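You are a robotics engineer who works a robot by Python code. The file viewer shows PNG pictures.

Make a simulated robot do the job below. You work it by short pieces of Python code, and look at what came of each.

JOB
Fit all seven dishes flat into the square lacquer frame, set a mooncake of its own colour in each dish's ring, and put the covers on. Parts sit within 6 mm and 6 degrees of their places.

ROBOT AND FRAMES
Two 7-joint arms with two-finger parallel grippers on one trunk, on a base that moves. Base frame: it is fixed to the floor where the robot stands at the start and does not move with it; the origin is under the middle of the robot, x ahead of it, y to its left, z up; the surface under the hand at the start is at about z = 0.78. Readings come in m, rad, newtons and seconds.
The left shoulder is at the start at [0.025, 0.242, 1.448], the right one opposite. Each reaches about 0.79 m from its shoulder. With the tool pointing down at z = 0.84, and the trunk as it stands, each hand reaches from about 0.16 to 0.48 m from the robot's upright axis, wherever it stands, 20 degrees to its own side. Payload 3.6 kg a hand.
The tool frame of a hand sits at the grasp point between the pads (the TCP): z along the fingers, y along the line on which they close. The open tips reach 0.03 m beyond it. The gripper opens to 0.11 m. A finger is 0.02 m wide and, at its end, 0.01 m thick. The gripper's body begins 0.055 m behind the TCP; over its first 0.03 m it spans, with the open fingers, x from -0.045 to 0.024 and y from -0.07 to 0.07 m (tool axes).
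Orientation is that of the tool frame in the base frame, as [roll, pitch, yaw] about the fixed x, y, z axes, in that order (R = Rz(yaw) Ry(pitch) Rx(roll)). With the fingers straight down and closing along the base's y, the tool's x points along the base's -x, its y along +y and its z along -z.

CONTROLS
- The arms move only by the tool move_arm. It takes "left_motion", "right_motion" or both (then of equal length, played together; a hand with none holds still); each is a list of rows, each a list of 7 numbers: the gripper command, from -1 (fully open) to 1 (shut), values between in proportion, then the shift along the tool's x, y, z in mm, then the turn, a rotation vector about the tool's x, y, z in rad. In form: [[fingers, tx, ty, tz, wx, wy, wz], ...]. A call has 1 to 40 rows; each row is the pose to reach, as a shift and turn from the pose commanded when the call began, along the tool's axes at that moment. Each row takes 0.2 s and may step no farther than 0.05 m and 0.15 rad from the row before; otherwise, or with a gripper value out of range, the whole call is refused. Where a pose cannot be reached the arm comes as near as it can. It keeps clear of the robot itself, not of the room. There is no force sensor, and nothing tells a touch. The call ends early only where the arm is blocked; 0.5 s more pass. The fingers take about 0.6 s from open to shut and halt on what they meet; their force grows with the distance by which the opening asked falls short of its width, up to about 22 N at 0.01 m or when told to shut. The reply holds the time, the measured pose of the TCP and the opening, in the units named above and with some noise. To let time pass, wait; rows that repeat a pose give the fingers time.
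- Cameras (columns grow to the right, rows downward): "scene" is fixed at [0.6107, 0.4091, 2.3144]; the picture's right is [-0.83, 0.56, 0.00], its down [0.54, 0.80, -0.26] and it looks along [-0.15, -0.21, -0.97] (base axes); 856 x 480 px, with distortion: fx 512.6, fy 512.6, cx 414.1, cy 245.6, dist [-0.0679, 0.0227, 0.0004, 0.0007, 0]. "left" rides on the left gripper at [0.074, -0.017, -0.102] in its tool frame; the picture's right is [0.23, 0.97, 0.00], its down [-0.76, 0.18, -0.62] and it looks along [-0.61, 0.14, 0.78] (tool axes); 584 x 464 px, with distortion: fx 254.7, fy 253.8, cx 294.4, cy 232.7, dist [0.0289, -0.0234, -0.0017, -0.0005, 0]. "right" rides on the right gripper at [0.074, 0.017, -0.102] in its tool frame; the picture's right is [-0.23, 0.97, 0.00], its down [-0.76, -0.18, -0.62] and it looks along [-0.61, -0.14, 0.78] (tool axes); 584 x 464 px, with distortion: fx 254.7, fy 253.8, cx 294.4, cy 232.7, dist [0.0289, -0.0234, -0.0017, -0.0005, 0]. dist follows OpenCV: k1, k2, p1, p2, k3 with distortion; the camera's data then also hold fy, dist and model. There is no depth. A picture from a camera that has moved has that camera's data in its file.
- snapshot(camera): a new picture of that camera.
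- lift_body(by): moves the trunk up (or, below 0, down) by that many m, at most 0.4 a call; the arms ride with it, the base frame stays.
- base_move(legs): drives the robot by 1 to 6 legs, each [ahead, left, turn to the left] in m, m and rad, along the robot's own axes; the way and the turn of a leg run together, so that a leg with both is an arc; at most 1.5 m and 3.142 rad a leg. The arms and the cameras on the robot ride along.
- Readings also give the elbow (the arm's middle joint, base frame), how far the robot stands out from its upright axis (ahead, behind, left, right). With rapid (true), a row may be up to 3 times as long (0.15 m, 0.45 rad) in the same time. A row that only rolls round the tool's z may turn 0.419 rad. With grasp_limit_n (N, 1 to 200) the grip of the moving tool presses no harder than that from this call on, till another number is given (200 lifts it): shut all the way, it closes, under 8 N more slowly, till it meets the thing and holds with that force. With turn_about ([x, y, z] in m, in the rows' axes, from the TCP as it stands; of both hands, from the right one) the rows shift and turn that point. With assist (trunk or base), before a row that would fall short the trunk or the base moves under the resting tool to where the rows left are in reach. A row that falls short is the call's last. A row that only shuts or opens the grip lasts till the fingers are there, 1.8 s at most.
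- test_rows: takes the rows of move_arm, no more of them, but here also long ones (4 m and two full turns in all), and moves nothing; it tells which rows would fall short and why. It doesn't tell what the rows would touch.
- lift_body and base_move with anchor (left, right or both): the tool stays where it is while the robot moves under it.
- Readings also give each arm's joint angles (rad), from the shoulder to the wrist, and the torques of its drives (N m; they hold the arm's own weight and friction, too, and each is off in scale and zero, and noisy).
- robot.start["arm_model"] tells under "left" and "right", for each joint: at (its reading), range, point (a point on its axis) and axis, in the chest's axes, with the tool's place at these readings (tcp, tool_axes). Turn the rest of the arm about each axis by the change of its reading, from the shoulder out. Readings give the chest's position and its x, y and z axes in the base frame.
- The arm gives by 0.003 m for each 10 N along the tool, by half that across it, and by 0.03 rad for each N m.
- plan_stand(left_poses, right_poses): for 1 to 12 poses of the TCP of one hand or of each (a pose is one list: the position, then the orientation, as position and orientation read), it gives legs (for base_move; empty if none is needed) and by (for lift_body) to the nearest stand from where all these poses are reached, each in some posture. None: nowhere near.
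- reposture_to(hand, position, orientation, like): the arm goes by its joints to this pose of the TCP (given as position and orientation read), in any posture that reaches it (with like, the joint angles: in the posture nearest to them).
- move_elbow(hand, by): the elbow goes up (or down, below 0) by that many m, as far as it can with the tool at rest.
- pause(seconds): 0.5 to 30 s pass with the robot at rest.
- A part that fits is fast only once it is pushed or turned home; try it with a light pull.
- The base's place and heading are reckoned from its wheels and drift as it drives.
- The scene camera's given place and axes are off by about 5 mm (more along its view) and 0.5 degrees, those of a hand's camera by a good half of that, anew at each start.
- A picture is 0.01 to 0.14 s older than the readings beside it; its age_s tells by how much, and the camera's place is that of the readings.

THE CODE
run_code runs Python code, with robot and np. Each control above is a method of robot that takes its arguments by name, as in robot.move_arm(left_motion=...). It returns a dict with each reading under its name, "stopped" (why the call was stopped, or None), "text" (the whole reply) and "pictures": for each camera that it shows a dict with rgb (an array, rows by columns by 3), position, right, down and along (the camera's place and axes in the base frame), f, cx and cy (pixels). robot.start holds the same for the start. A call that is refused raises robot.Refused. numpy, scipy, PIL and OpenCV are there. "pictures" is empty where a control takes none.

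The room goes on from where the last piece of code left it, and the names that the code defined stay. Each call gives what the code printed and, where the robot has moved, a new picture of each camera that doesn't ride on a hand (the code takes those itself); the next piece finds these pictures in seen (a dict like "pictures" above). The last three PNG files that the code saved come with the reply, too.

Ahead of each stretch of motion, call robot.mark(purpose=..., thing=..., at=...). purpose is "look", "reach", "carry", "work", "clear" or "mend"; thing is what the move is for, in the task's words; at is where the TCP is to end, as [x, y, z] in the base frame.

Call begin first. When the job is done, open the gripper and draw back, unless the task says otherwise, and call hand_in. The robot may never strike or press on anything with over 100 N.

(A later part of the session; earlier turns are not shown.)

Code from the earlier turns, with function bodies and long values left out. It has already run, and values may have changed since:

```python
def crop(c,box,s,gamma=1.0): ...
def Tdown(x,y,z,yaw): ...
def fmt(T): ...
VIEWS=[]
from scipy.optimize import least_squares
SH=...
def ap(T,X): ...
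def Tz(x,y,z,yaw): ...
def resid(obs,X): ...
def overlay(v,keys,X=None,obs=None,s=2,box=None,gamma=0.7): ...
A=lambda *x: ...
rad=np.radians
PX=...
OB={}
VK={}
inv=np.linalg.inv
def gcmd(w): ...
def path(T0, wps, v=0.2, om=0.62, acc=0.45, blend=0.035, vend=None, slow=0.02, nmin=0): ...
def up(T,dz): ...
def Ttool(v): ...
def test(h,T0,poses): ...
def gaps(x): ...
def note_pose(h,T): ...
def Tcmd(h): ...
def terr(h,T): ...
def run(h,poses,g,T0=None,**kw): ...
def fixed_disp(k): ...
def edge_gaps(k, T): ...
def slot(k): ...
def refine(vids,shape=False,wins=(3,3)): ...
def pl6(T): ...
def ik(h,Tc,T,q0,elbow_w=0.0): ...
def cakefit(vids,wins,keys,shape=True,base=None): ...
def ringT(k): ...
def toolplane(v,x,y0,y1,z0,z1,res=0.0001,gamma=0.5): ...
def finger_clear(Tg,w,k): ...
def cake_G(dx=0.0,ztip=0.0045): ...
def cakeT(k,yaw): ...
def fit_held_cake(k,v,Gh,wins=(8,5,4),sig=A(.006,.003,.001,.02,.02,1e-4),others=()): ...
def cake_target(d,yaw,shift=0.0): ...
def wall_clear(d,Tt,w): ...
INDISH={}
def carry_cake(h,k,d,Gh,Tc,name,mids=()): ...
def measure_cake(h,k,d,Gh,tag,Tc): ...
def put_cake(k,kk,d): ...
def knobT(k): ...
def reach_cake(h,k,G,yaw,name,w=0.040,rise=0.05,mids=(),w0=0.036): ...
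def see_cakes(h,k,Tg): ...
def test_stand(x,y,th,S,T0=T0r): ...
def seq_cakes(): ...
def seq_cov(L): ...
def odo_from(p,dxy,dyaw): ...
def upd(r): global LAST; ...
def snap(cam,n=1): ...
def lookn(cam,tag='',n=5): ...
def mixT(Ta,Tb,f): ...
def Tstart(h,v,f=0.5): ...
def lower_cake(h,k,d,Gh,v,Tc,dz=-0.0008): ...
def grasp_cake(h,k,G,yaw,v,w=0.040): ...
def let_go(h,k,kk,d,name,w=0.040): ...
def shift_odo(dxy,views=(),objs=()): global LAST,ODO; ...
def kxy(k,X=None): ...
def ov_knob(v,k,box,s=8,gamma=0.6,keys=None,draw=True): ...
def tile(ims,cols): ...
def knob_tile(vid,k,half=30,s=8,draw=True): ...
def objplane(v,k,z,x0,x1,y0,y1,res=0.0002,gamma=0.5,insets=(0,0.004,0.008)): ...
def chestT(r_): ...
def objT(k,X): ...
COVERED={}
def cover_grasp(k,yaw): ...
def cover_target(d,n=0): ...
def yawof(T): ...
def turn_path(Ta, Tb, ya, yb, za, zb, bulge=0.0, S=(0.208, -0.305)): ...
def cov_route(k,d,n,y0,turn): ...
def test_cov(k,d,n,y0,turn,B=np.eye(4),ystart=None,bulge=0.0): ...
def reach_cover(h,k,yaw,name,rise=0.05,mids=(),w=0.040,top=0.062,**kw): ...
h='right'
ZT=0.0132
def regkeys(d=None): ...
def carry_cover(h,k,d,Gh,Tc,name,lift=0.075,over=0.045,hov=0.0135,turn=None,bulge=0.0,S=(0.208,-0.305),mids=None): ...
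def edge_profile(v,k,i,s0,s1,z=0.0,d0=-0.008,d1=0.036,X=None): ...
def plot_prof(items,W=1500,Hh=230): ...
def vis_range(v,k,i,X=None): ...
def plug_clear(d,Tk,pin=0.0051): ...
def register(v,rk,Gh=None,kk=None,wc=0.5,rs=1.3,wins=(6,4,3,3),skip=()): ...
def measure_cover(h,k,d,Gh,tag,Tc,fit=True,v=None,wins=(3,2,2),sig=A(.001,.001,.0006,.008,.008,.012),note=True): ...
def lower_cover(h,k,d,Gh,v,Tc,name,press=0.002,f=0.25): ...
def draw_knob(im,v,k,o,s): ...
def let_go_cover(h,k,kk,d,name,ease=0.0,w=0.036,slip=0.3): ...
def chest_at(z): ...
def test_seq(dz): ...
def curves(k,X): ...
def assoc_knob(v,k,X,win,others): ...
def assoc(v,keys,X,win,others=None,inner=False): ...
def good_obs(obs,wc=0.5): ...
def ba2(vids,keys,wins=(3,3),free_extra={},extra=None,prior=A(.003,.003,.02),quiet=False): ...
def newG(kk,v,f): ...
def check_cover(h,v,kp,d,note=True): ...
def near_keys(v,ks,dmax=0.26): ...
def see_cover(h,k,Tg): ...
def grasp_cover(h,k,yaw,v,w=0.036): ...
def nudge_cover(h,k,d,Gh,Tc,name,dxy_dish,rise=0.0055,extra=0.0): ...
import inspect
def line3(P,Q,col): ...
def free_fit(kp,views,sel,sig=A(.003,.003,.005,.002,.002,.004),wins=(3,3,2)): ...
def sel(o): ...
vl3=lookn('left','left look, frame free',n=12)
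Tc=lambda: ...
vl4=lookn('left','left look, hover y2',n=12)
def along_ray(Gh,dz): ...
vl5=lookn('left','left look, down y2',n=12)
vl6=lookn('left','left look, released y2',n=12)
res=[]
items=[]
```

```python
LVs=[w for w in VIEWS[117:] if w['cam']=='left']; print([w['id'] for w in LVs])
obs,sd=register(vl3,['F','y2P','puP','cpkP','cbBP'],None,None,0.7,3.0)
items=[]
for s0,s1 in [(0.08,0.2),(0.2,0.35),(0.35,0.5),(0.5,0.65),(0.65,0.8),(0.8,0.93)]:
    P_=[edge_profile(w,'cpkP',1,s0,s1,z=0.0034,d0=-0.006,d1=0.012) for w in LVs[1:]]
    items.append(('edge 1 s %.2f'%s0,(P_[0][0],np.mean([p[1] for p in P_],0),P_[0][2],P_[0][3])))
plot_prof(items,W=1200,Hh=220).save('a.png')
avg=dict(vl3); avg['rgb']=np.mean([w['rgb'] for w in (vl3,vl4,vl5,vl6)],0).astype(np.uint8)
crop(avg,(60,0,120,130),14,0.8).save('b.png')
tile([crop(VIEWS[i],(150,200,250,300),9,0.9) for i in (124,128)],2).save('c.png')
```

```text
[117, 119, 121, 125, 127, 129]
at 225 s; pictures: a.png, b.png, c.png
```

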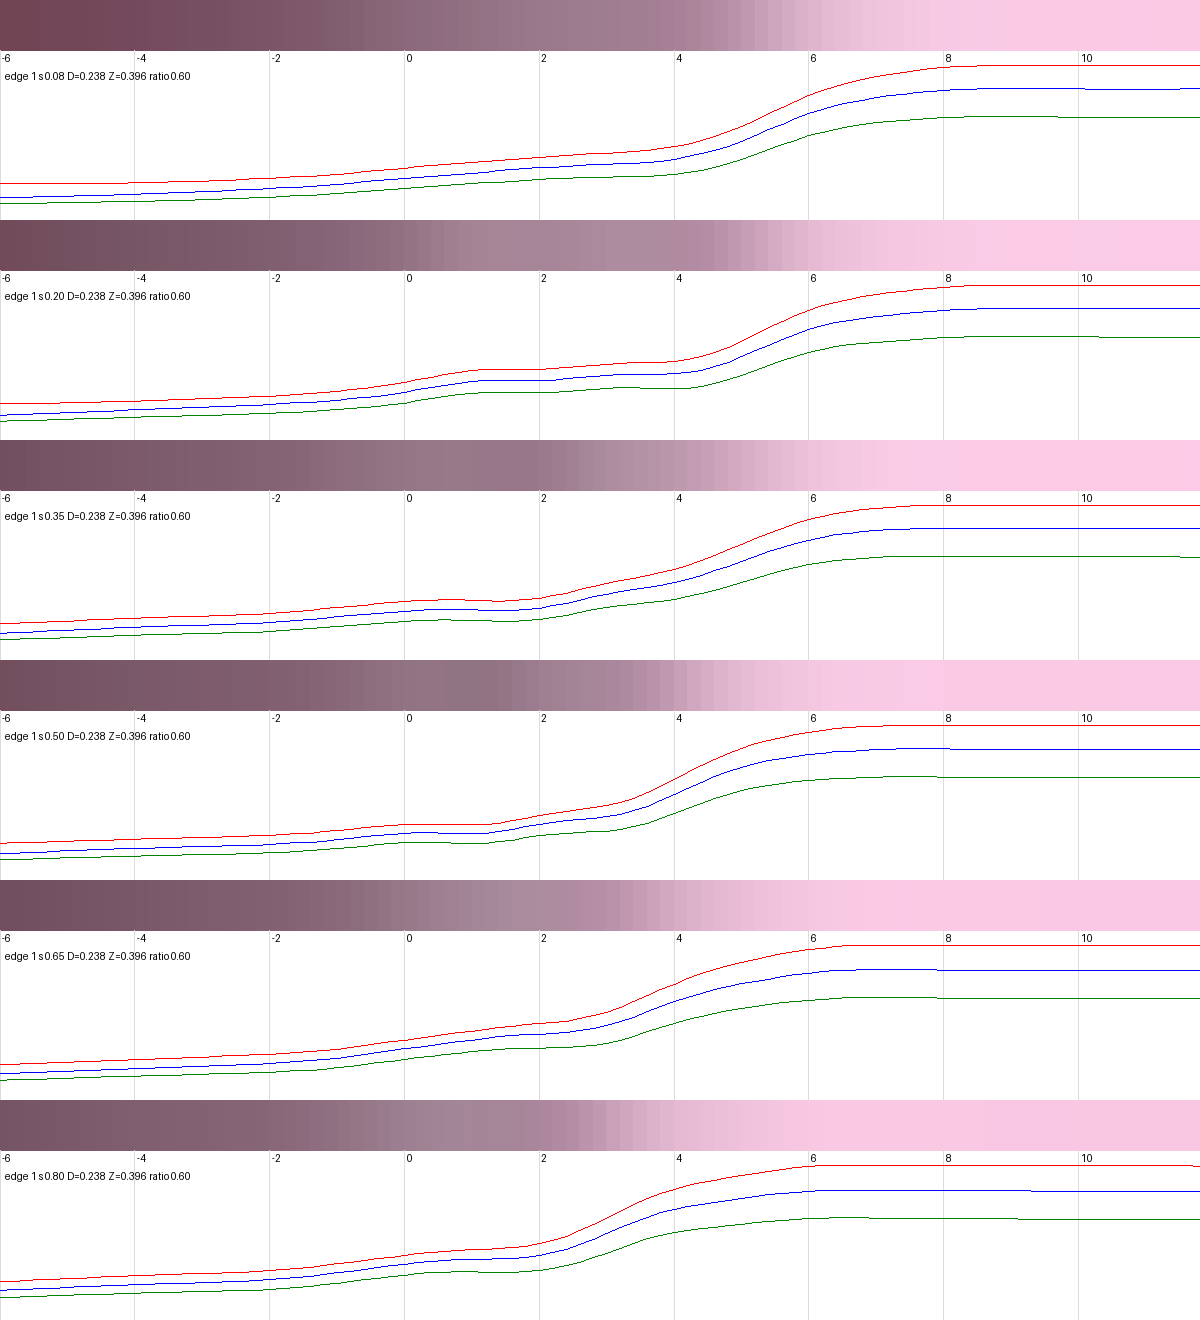

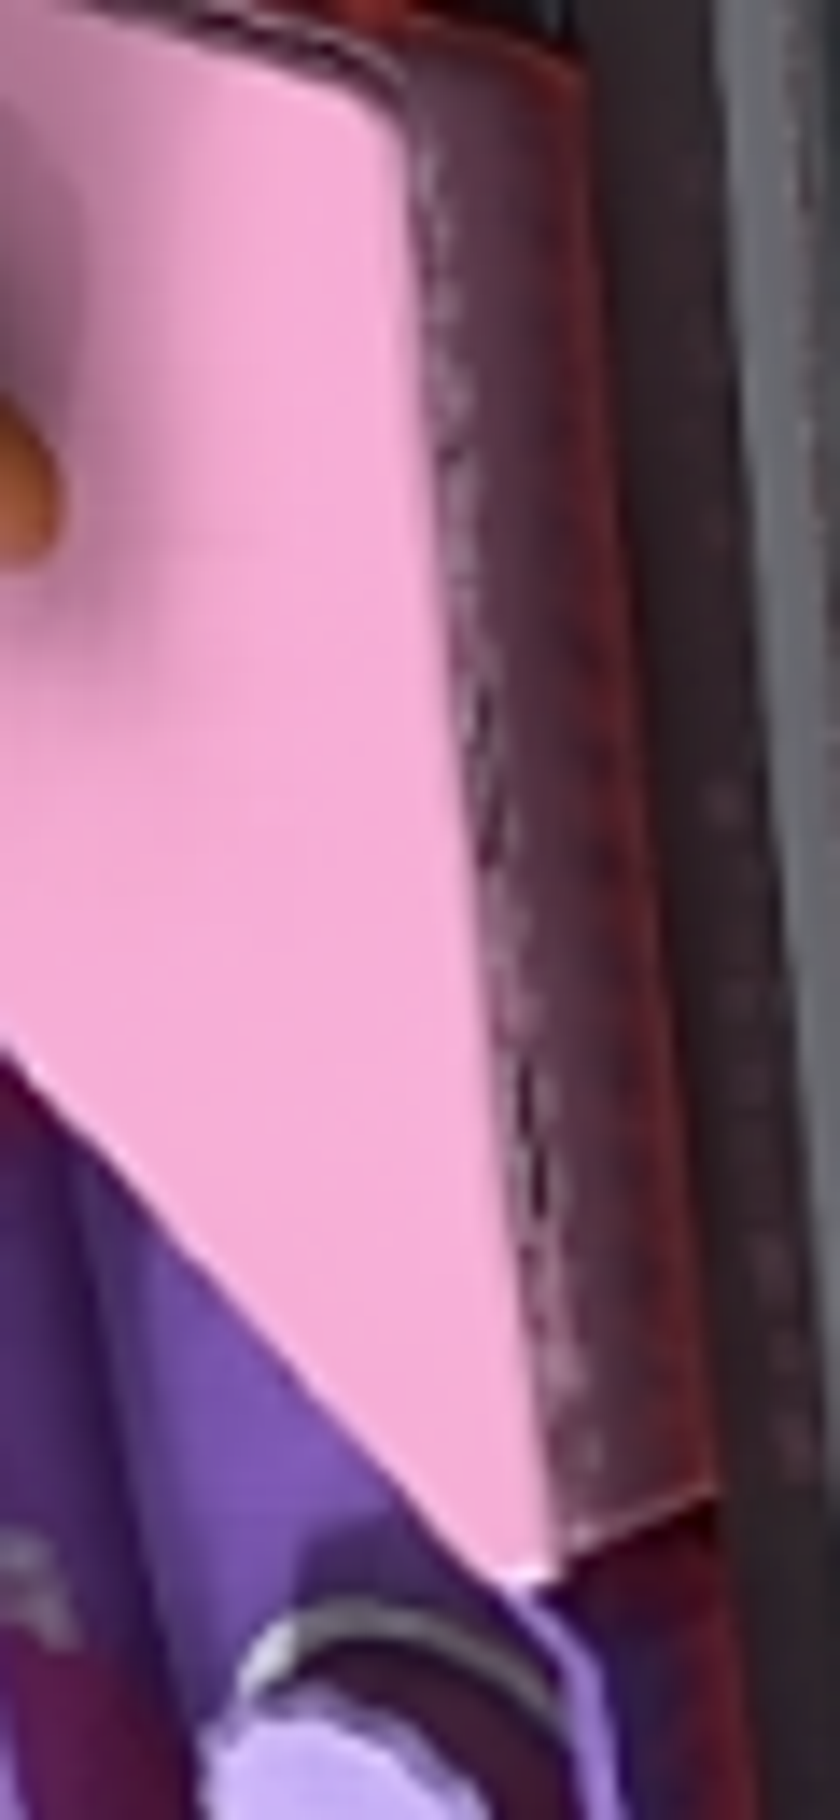

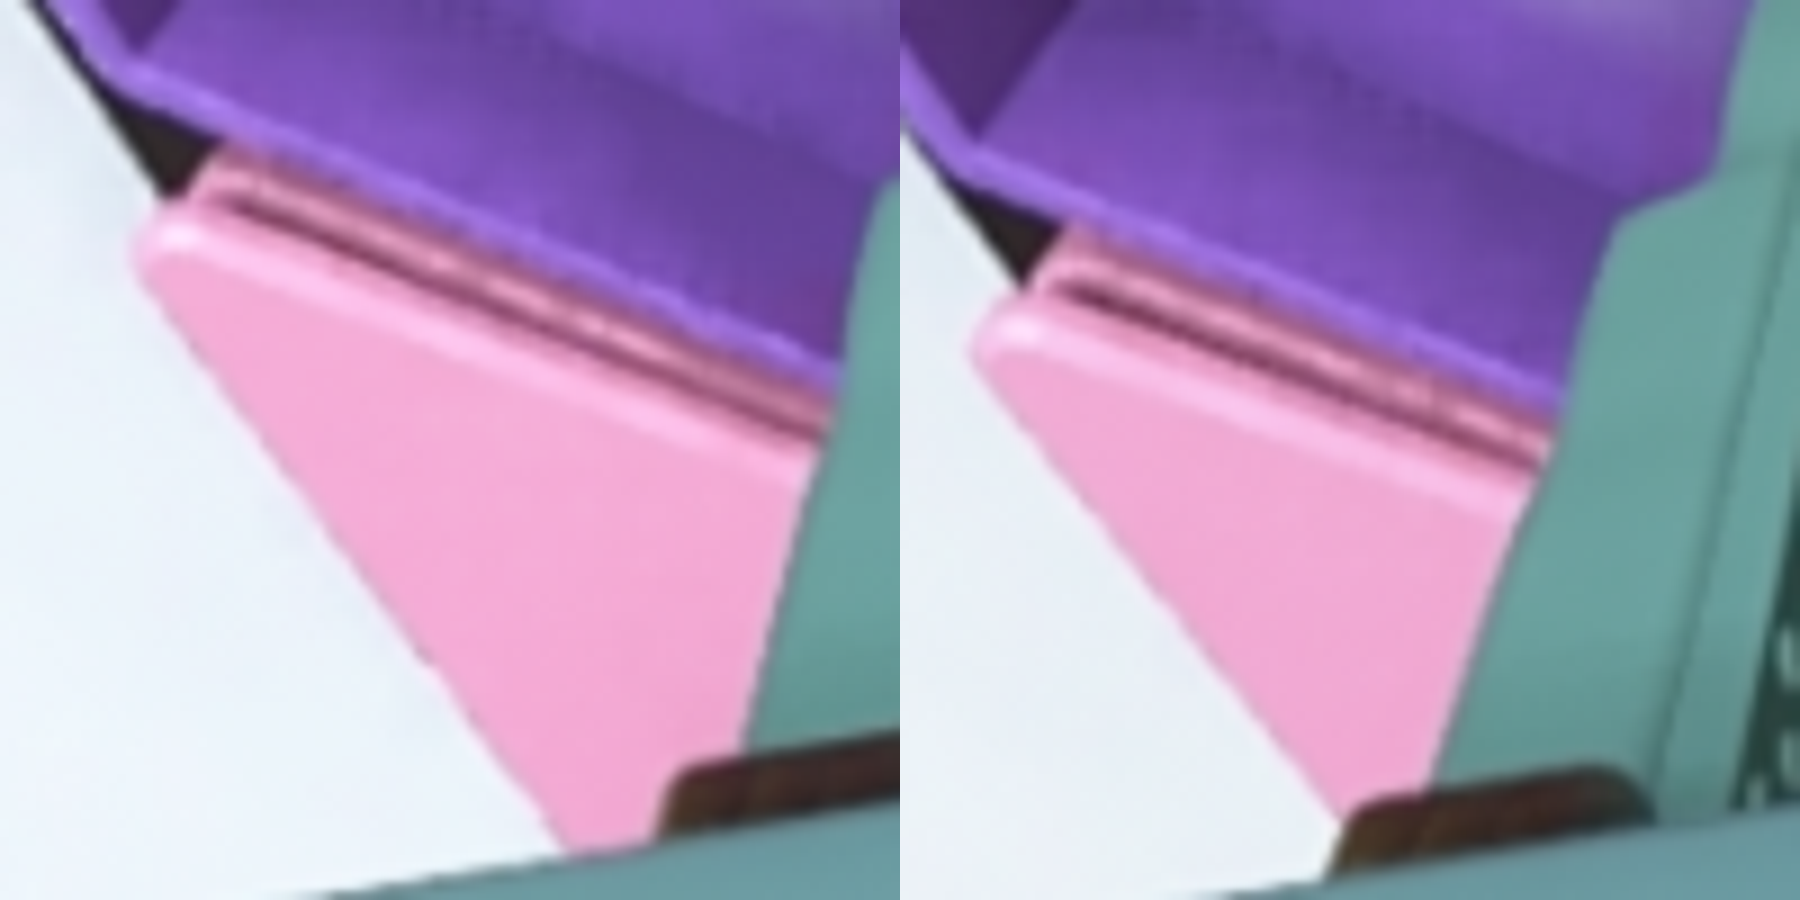

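```python
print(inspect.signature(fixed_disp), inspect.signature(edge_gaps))
kp='cpkP'
def rough_knob(kp): return ap(objT(kp,PX),np.r_[kxy(kp),0.0])
p=rough_knob(kp); print(p)
yaw=rad(7.7); Tg=Tdown(p[0],p[1],p[2]+0.001+ZT+0.03,yaw); T0=Tcmd(h)
robot.mark(purpose='mend',thing='pink cover',at=Tg[:3,3].tolist())
pl=path(T0,[up(T0,0.036),up(Tg,0.036),up(Tg,0.018)],v=0.16,blend=0.014); tt=test(h,T0,pl); print(len(pl),tt); assert 'every' in tt
r=run(h,pl,gcmd(0.036),T0)
v=lookn(h,'hover pink again'); VK[v['id']]=regkeys()+[c for j,c in INDISH.items() if j not in COVERED]
obs,sd=register(v,[j for j in regkeys() if j!=kp],None,None,0.5,1.2); note_pose(h,Ttool(v))
print(fmt(Ttool(v)),fmt(Tg),(PX['view%d'%v['id']]*1000).round(1),(sd*1000).round(1),terr(h,Ttool(v)))
overlay(v,regkeys()+['pkP'],obs=obs,s=3,box=(0,0,584,330)).save('right.png'); crop(v,(0,0,584,330),3,0.7).save('grip.png')
```

```text
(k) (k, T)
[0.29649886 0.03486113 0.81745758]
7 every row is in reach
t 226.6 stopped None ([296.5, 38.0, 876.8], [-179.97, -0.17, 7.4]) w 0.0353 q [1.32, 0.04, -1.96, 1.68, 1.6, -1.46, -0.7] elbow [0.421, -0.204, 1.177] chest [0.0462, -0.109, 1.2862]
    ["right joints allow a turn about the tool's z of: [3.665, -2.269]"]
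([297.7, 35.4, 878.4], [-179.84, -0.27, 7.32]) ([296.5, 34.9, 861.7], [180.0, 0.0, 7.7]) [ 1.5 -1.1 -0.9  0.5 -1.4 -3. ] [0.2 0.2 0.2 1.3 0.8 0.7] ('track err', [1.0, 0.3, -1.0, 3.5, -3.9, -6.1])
at 227 s; pictures: scene, right.png, grip.png
```

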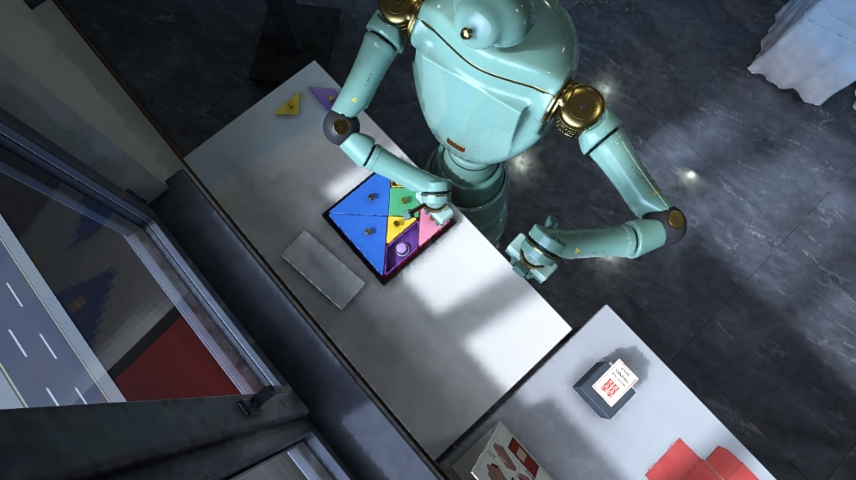

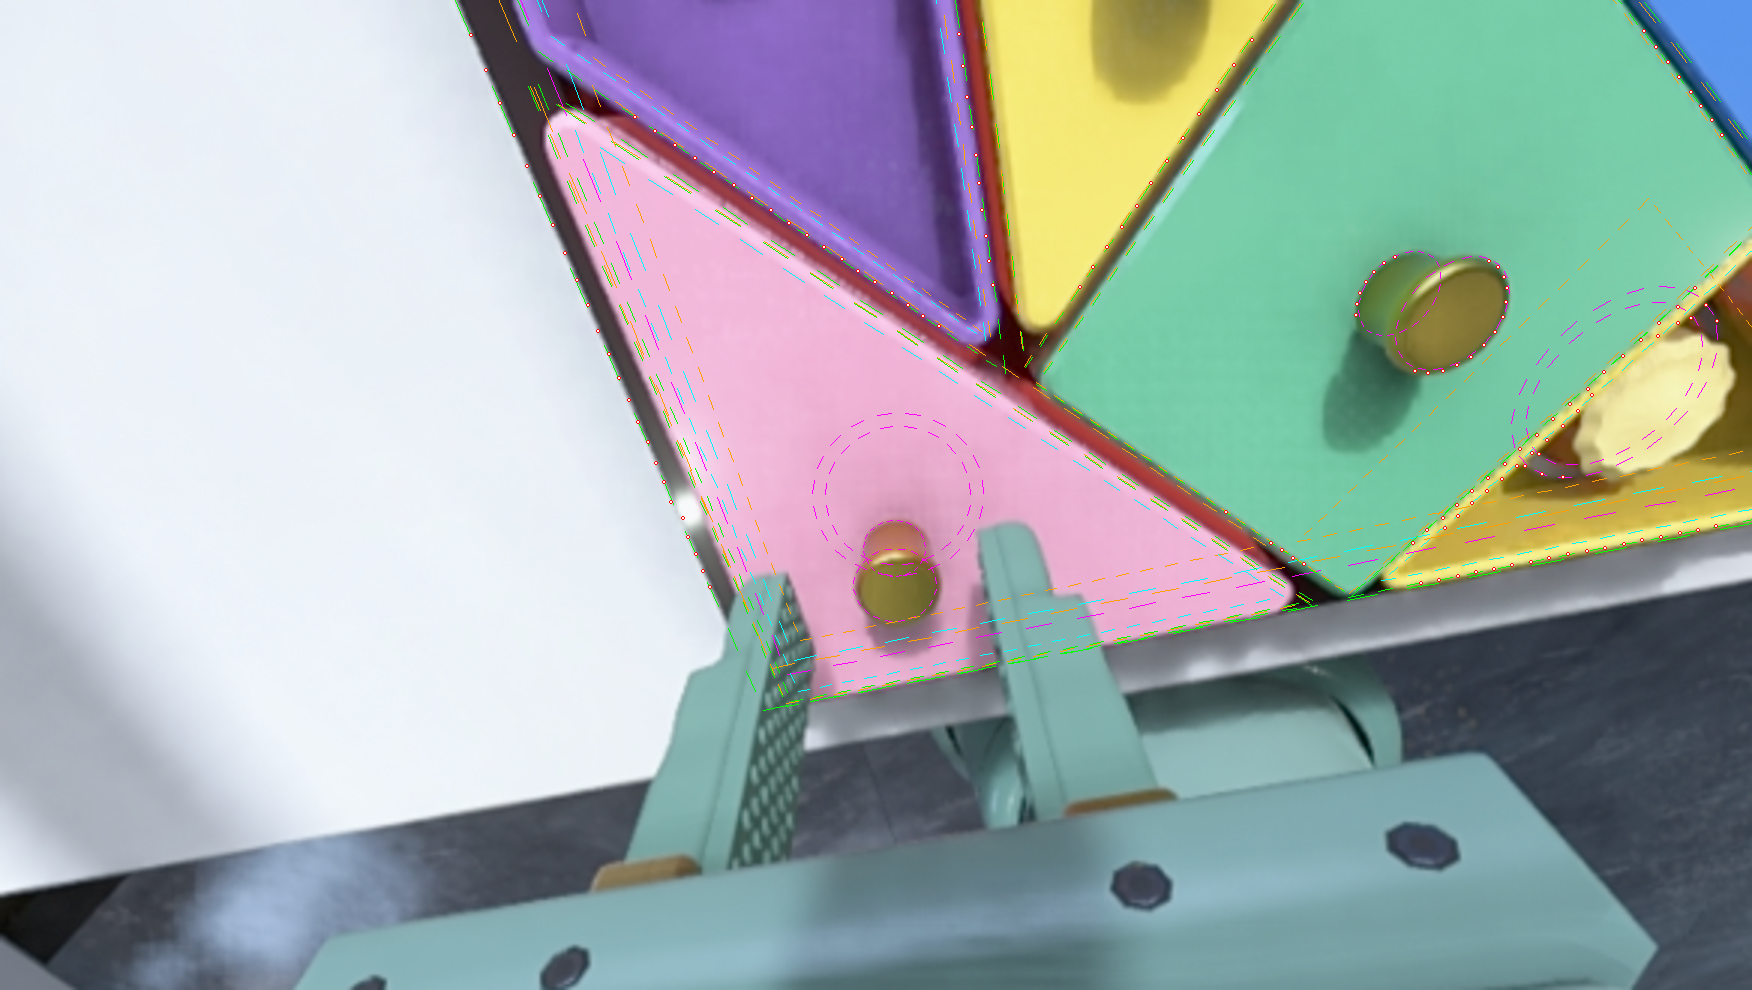

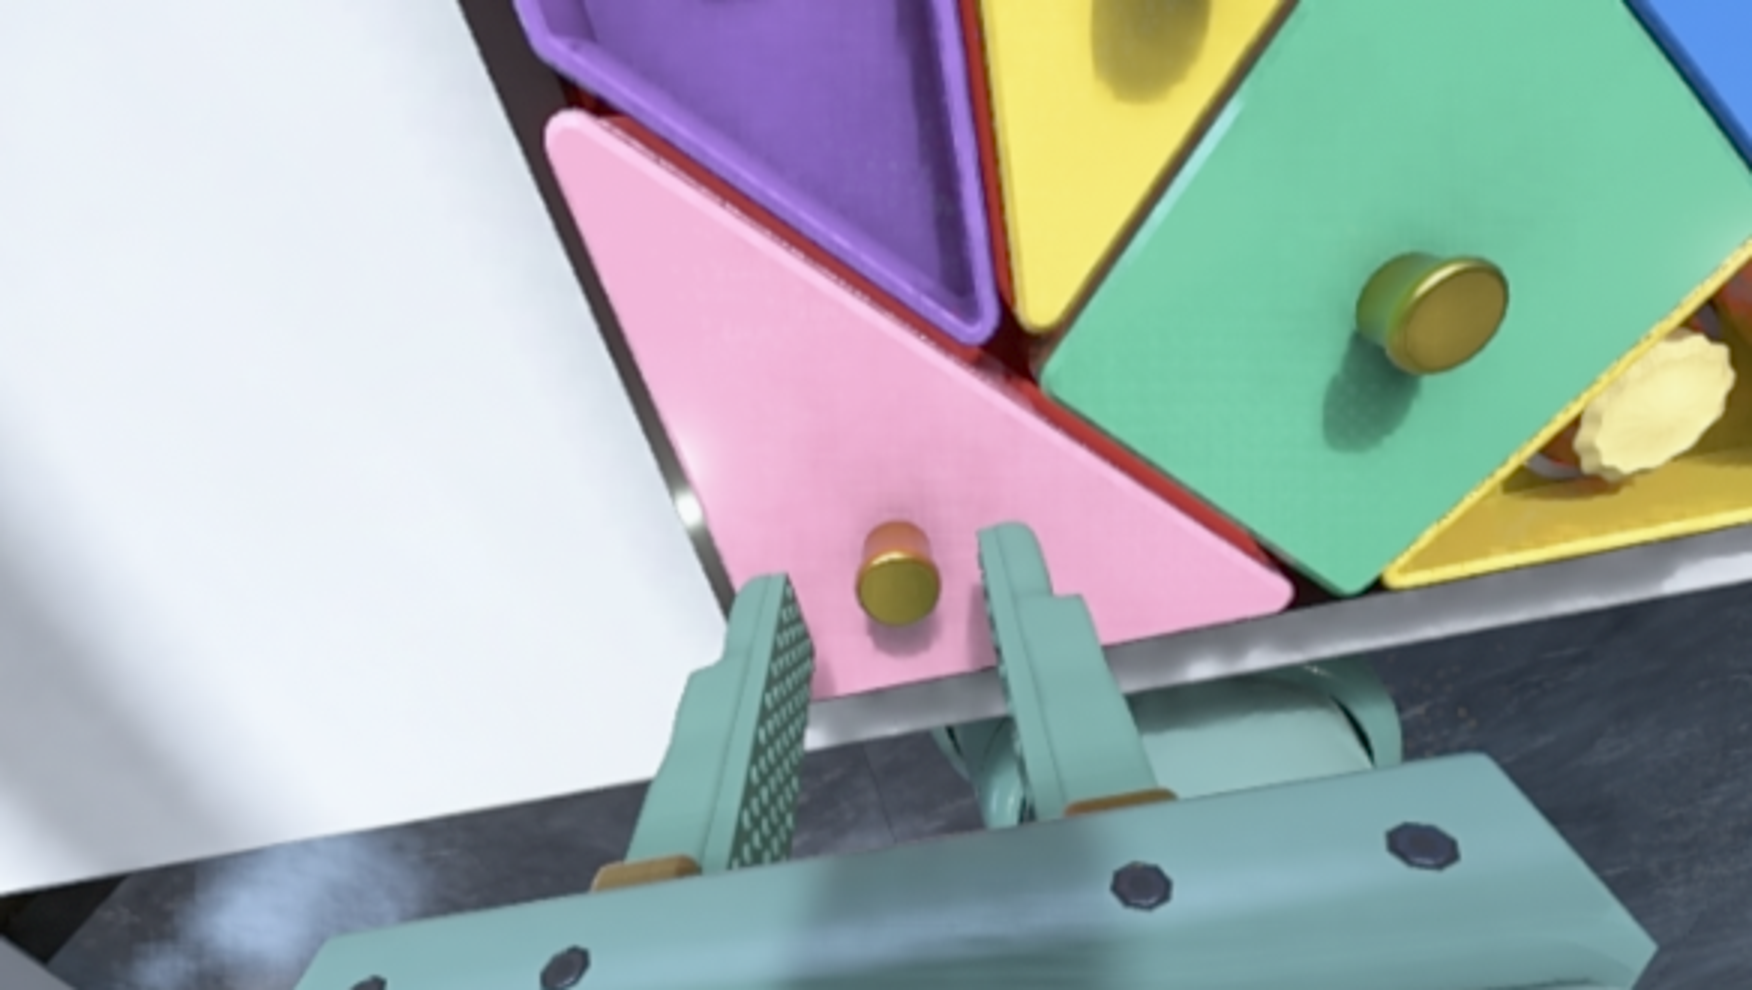

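```python
vl7=lookn('left','left look, hover pink',n=12); VK[vl7['id']]=regkeys()
obs,sd=register(vl7,['F','puP','cbBP'],None,None,0.7,3.0)
def tilt_fit(kp,views,use=lambda o:True,sig=A(.003,.003,.005,.04,.04,.03),wins=(4,3,3),sb=1.5,verbose=True):
    kf=kp+'_free'; OB[kf]=dict(OB[kp]); OB[kf]['T0']=objT(kp,PX); OB[kf]['base']='air'; OB[kf]['sig']=sig; PX[kf]=np.zeros(6)
    for win in wins:
        oo=[o for w in views for o in assoc(w,[kf],PX,win,others=[kf]+[j for j in VK[w['id']] if j!=kp and OB[j]['base']=='air' and not j.startswith(kp[:-1])]) if o['key'][0]!='bot' and use(o)]
        def f(x):
            PX[kf]=x[:6]; out=[]
            for o,r_ in zip(oo,resid(oo,PX)):
                b=(x[6] if o['v']['cam']=='right' else x[7]) if o['key'][0]=='top' else 0
                out.append((r_-b)/0.5/np.sqrt(max(len(r_)/6,1)))
            return np.r_[np.concatenate(out),x[:6]/sig,x[6:]/sb]
        s_=least_squares(f,np.r_[PX[kf],0,0],x_scale=np.r_[sig,1,1],loss='soft_l1'); f(s_.x)
    cov=np.linalg.inv(s_.jac.T@s_.jac); u=A(1000,1000,1000,57.3,57.3,57.3,1,1)
    d_=[j for j,c in COVERED.items() if c==kp][0]
    print(kp,'fit',(s_.x*u).round(1),'sd',(np.sqrt(np.diag(cov))*u).round(1),'\n   vs dish',fmt(inv(objT(d_+'P',PX)@Tz(0,0,PX['H'][0]-PX['pd'][0],0))@objT(kf,PX)),plug_clear(d_,objT(kf,PX)))
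    if verbose:
        for o,r_ in zip(oo,resid(oo,PX)): print('    ',o['v']['id'],o['key'],len(r_),np.round([np.median(r_[:3]),np.median(r_),np.median(r_[-3:])],1))
    return kf,oo
vs_=[VIEWS[i] for i in (118,124,128,v['id'],121,125,129)]
kf,oo=tilt_fit('cpkP',vs_)
kf2,oo2=tilt_fit('cyAP',[VIEWS[128],v,vl7])
overlay(vl7,[kf2],obs=[o for o in oo2 if o['v'] is vl7],s=12,box=(0,40,90,160),gamma=0.6).save('b.png')
items=[('hyp s %.2f'%s0,edge_profile(v,'cpkP',0,s0,s1,z=0.0034,d0=-0.008,d1=0.010)) for s0,s1 in [(0.1,0.25),(0.3,0.42),(0.55,0.7),(0.75,0.9)]]
plot_prof(items,W=1200,Hh=220).save('a.png')
```

```text
cpkP fit [ 0.2 -0.6  0.6 -1.6 -1.   0.1 -0.7 -0.5] sd [0.1 0.1 0.1 0.3 0.1 0.1 0.2 0.2] 
   vs dish ([1.8, -1.0, 0.6], [-1.55, -1.04, 0.17]) ([0.3, 0.7, 3.3], [-3.6, -0.6, -4.3])
     118 ('top', 0) 16 [-0.6 -0.9 -1.2]
     118 ('top', 1) 9 [-1.3 -1.4 -1.4]
     118 ('kt', 0) 14 [-0.7 -0.5 -0.7]
     118 ('kb', 0) 4 [-0. -0. -0.]
     124 ('top', 1) 13 [-0.3 -0.3 -0.3]
     128 ('top', 1) 9 [-0.2 -0.2 -0.2]
     130 ('top', 1) 17 [-0.9 -1.  -1. ]
     130 ('top', 2) 14 [-0.4 -0.4 -0.3]
     130 ('kt', 0) 13 [ 0.5 -0.5 -0.8]
     130 ('kb', 0) 7 [-0.3 -0.   0.2]
     121 ('top', 0) 24 [ 0.  -0.5 -0.6]
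     121 ('kt', 0) 13 [-0.3 -0.   0.3]
     121 ('kb', 0) 9 [-0.2 -0.5 -0.5]
     125 ('top', 0) 24 [ 0.  -0.7 -0.8]
     125 ('kt', 0) 13 [-0.3 -0.2  0. ]
     125 ('kb', 0) 9 [ 0.   0.  -0.2]
     129 ('top', 0) 20 [-0.2 -0.6 -0.7]
     129 ('kt', 0) 13 [-0.3 -0.2  0. ]
     129 ('kb', 0) 9 [-0.2 -0.2 -0.2]
cyAP fit [ 0.1  0.6 -0.7 -0.2  1.3 -0.5 -0.4  0.1] sd [0.3 0.3 0.3 0.8 0.7 0.3 0.4 0.4] 
   vs dish ([-0.3, 0.3, -0.7], [-0.16, 1.29, -0.58]) ([1.2, 1.3, 0.6], [-2.8, -5.2, -4.2])
     128 ('top', 0) 10 [-0.4 -0.4 -0.5]
     128 ('top', 1) 12 [-1.  -0.8 -0.7]
     128 ('kt', 0) 13 [-0.5 -0.5 -0.8]
     128 ('kb', 0) 8 [-0.7 -0.5 -0.5]
     130 ('top', 1) 12 [-0.2 -0.1  0. ]
     131 ('top', 2) 16 [-0.6  0.1  0.4]
     131 ('kt', 0) 6 [-0.  -0.   0.2]
     131 ('kb', 0) 9 [ 0.  -0.2 -0.5]
at 227 s; pictures: b.png, a.png
```

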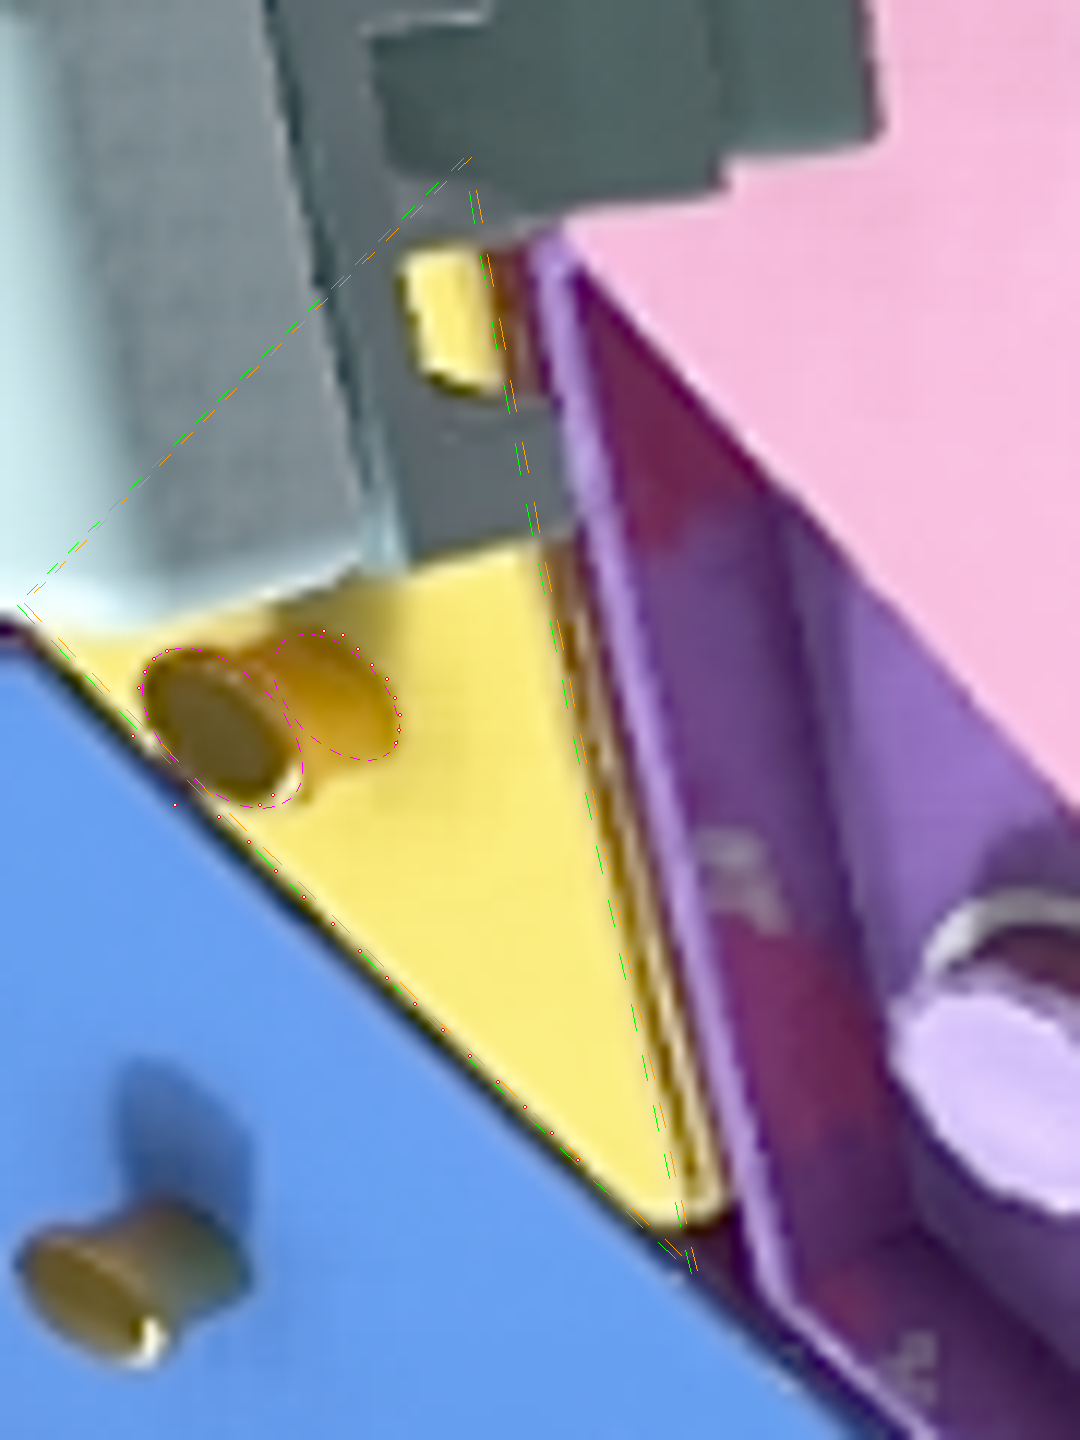

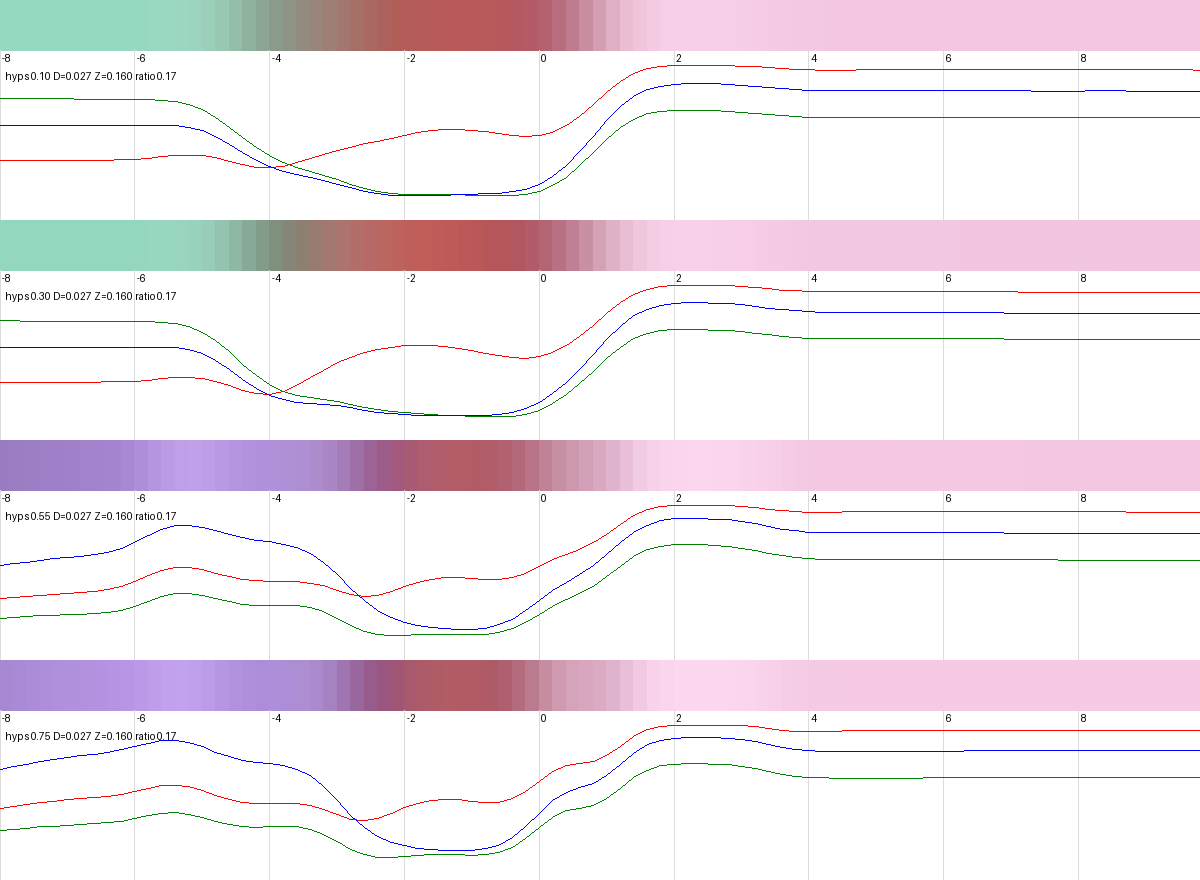

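```python
Tk0=objT(kf,PX).copy(); pk_=ap(Tk0,np.r_[kxy('cpkP'),0.023]); print(pk_)
Tg=Tdown(pk_[0],pk_[1],pk_[2]-0.023+ZT+0.03,rad(7.5)); T0=Tstart(h,v,0.25); print(fmt(T0),fmt(Tg))
robot.mark(purpose='mend',thing='pink cover',at=Tg[:3,3].tolist())
Tg[:3,:3]=T0[:3,:3]
pl=path(T0,[up(Tg,0.009),Tg],v=0.05,blend=0.003,vend=0.03)
r=run(h,pl+[Tg],[gcmd(0.036)]*len(pl)+[1],T0,grasp_limit_n=18)
vh=v; v=lookn(h,'regrip pink'); VK[v['id']]=VK[vh['id']]
obs,sd=register(v,[j for j in regkeys() if j!='cpkP'],None,None,0.5,1.2); note_pose(h,Ttool(v))
print(fmt(Ttool(v)),terr(h,Ttool(v)),'knob in tool if unmoved',(ap(inv(Ttool(v)),pk_)*1000).round(1))
oo=assoc(v,[kf],PX,3,others=[kf]); print([(o['key'],len(r_),np.round([np.median(r_[:3]),np.median(r_),np.median(r_[-3:])],1)) for o,r_ in zip(oo,resid(oo,PX))])
overlay(v,[kf],obs=oo,s=3,box=(0,0,584,330)).save('right.png')
items=[('hyp s %.2f'%s0,edge_profile(v,'cpkP',0,s0,s1,z=0.0034,d0=-0.008,d1=0.010)) for s0,s1 in [(0.1,0.25),(0.55,0.7),(0.75,0.9)]]
plot_prof(items,W=1200,Hh=220).save('a.png')
```

```text
[0.29633006 0.03473108 0.84083695]
([297.4, 35.3, 878.6], [-179.89, -0.21, 7.41]) ([296.3, 34.7, 861.0], [180.0, 0.0, 7.5])
t 229.2 stopped None ([294.7, 34.5, 861.2], [179.91, -0.06, 7.51]) w 0.0169 q [1.28, 0.04, -1.97, 1.65, 1.57, -1.44, -0.72] elbow [0.417, -0.208, 1.164] chest [0.0463, -0.109, 1.2862]
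    ["right joints allow a turn about the tool's z of: [3.665, -2.269]"]
([295.7, 33.2, 862.4], [-179.91, -0.26, 7.4]) ('track err', [0.2, -1.2, 0.6, 2.3, -3.7, -4.7]) knob in tool if unmoved [ 0.7 -1.4 21.5]
[(('top', 1), 19, array([-0. , -0.2, -0.5])), (('top', 2), 10, array([-2.6, -2.6, -2.5])), (('kb', 0), 6, array([1.8, 2.4, 2.7]))]
at 229 s; pictures: scene, right.png, a.png
```

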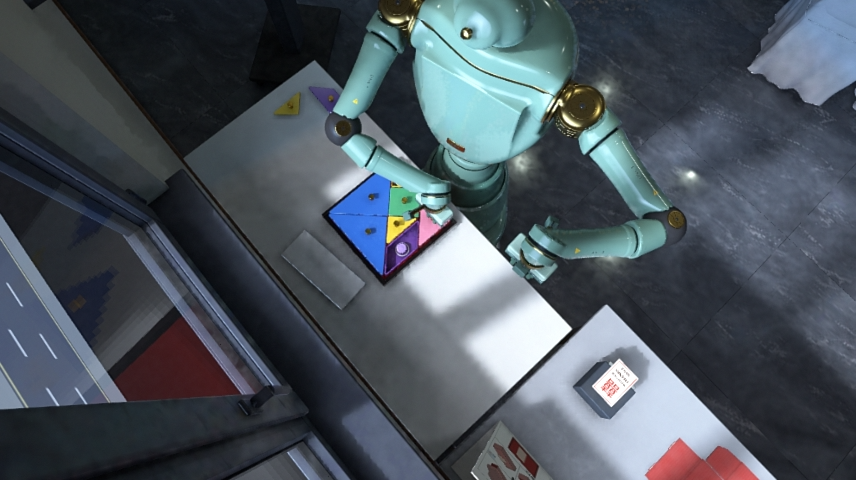

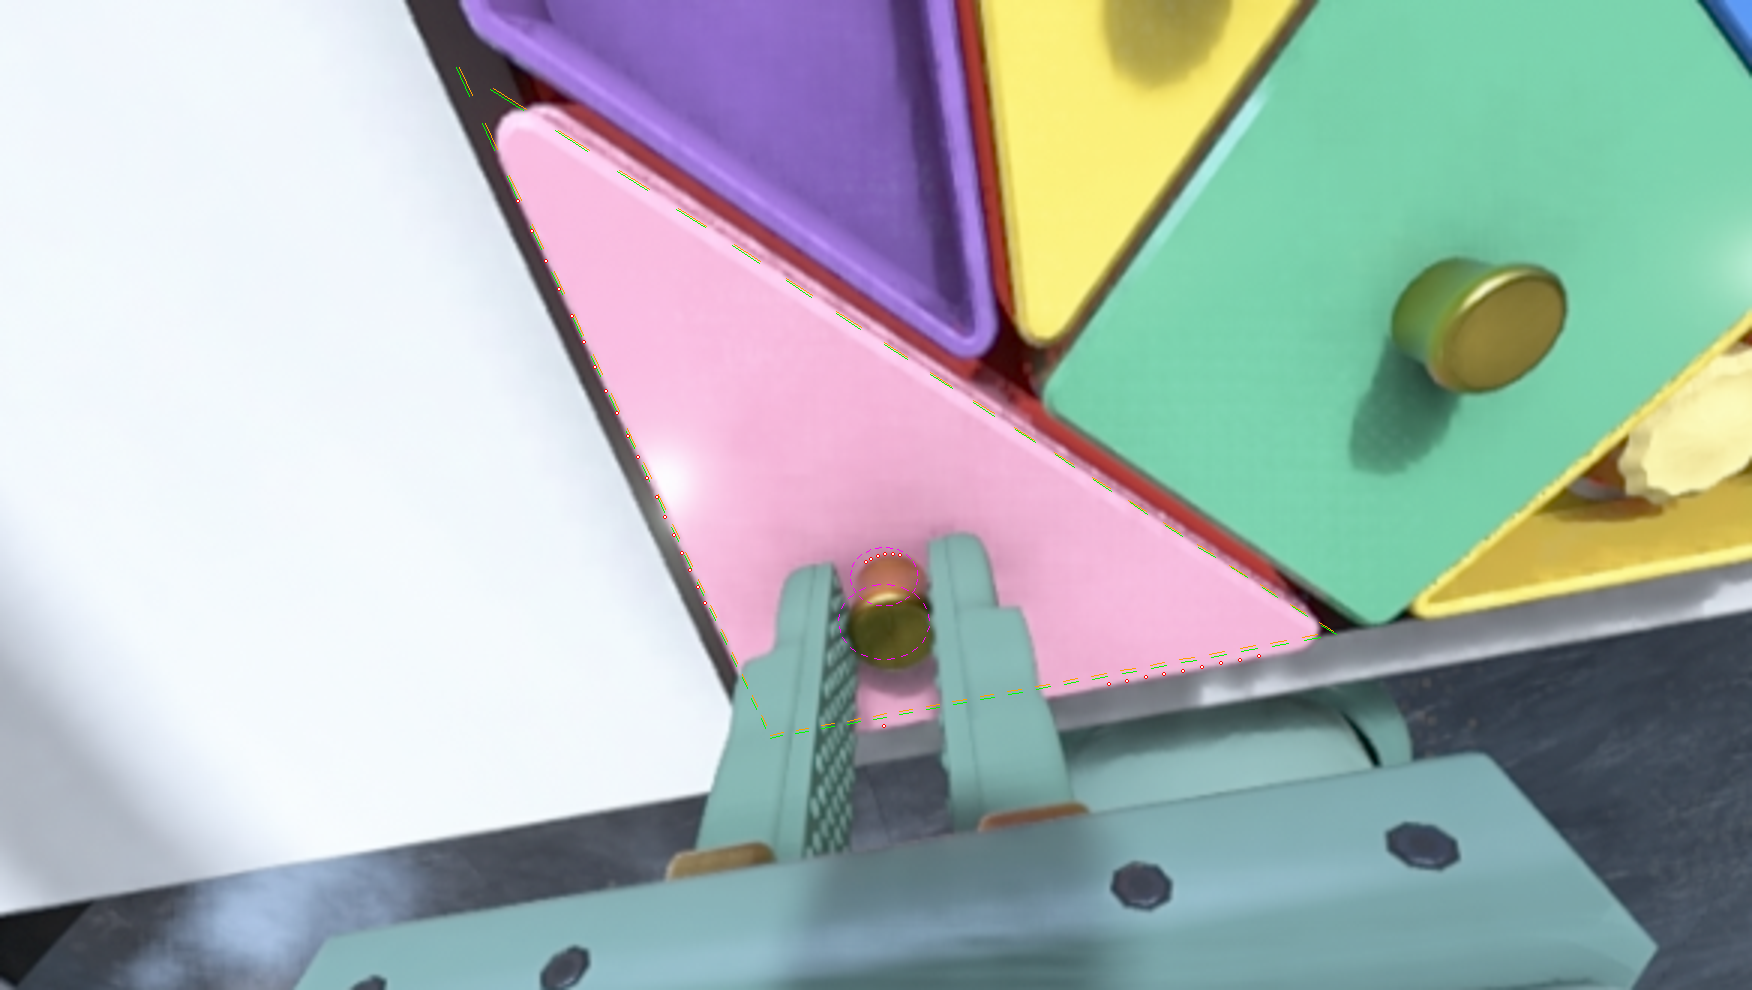

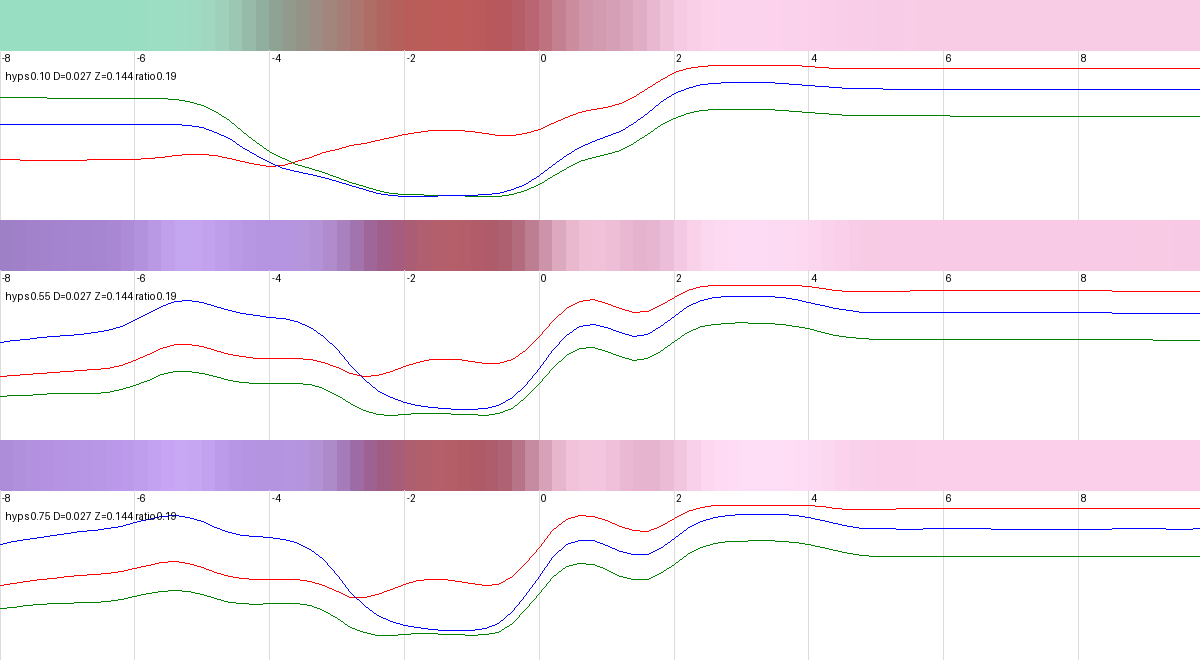

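```python
vl8=lookn('left','left look, regrip pink',n=12); VK[vl8['id']]=regkeys()
obs,sd=register(vl8,['F','puP','cbBP'],None,None,0.7,3.0)
PXpk_old=PX['cpkP'].copy(); PX['cpkP'][:2]+=A(-0.0012,-0.001)
kf,oo=tilt_fit('cpkP',[v,vl8],use=lambda o: not(o['v']['cam']=='left' and o['key'][0] in('kt','kb')),sb=0.7)
tile([crop(vl3,(40,0,130,130),10,0.7),crop(vl8,(40,0,130,130),10,0.7)],2).save('b.png')
items=[]
for w in (vl3,vl8):
  for s0,s1 in [(0.08,0.3),(0.4,0.6),(0.7,0.93)]:
    X=dict(PX); X['cpkP']=PXpk_old
    items.append(('%d edge 1 s %.2f'%(w['id'],s0),edge_profile(w,'cpkP',1,s0,s1,z=0.0034,d0=-0.006,d1=0.012,X=X)))
plot_prof(items,W=1200,Hh=200).save('a.png')
overlay(vl8,[kf],obs=[o for o in oo if o['v'] is vl8],s=12,box=(20,0,130,120),gamma=0.6).save('c.png')
```

```text
cpkP fit [ 0.5 -0.7  2.6 -0.8 -1.4 -0.1 -0.2  0.4] sd [0.3 0.5 0.8 0.6 0.4 0.2 0.4 0.7] 
   vs dish ([0.6, -0.8, 2.6], [-0.8, -1.43, -0.01]) ([0.7, 1.6, 2.5], [-2.5, 1.6, -1.6])
     132 ('top', 1) 17 [-0.2 -0.2 -0.1]
     132 ('top', 2) 11 [-0.1 -0.1 -0.1]
     132 ('kt', 0) 3 [-0.2 -0.2 -0.2]
     132 ('kb', 0) 5 [-0.3 -0.  -0. ]
     133 ('top', 0) 18 [0.5 0.4 0.5]
at 229 s; pictures: b.png, a.png, c.png
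```

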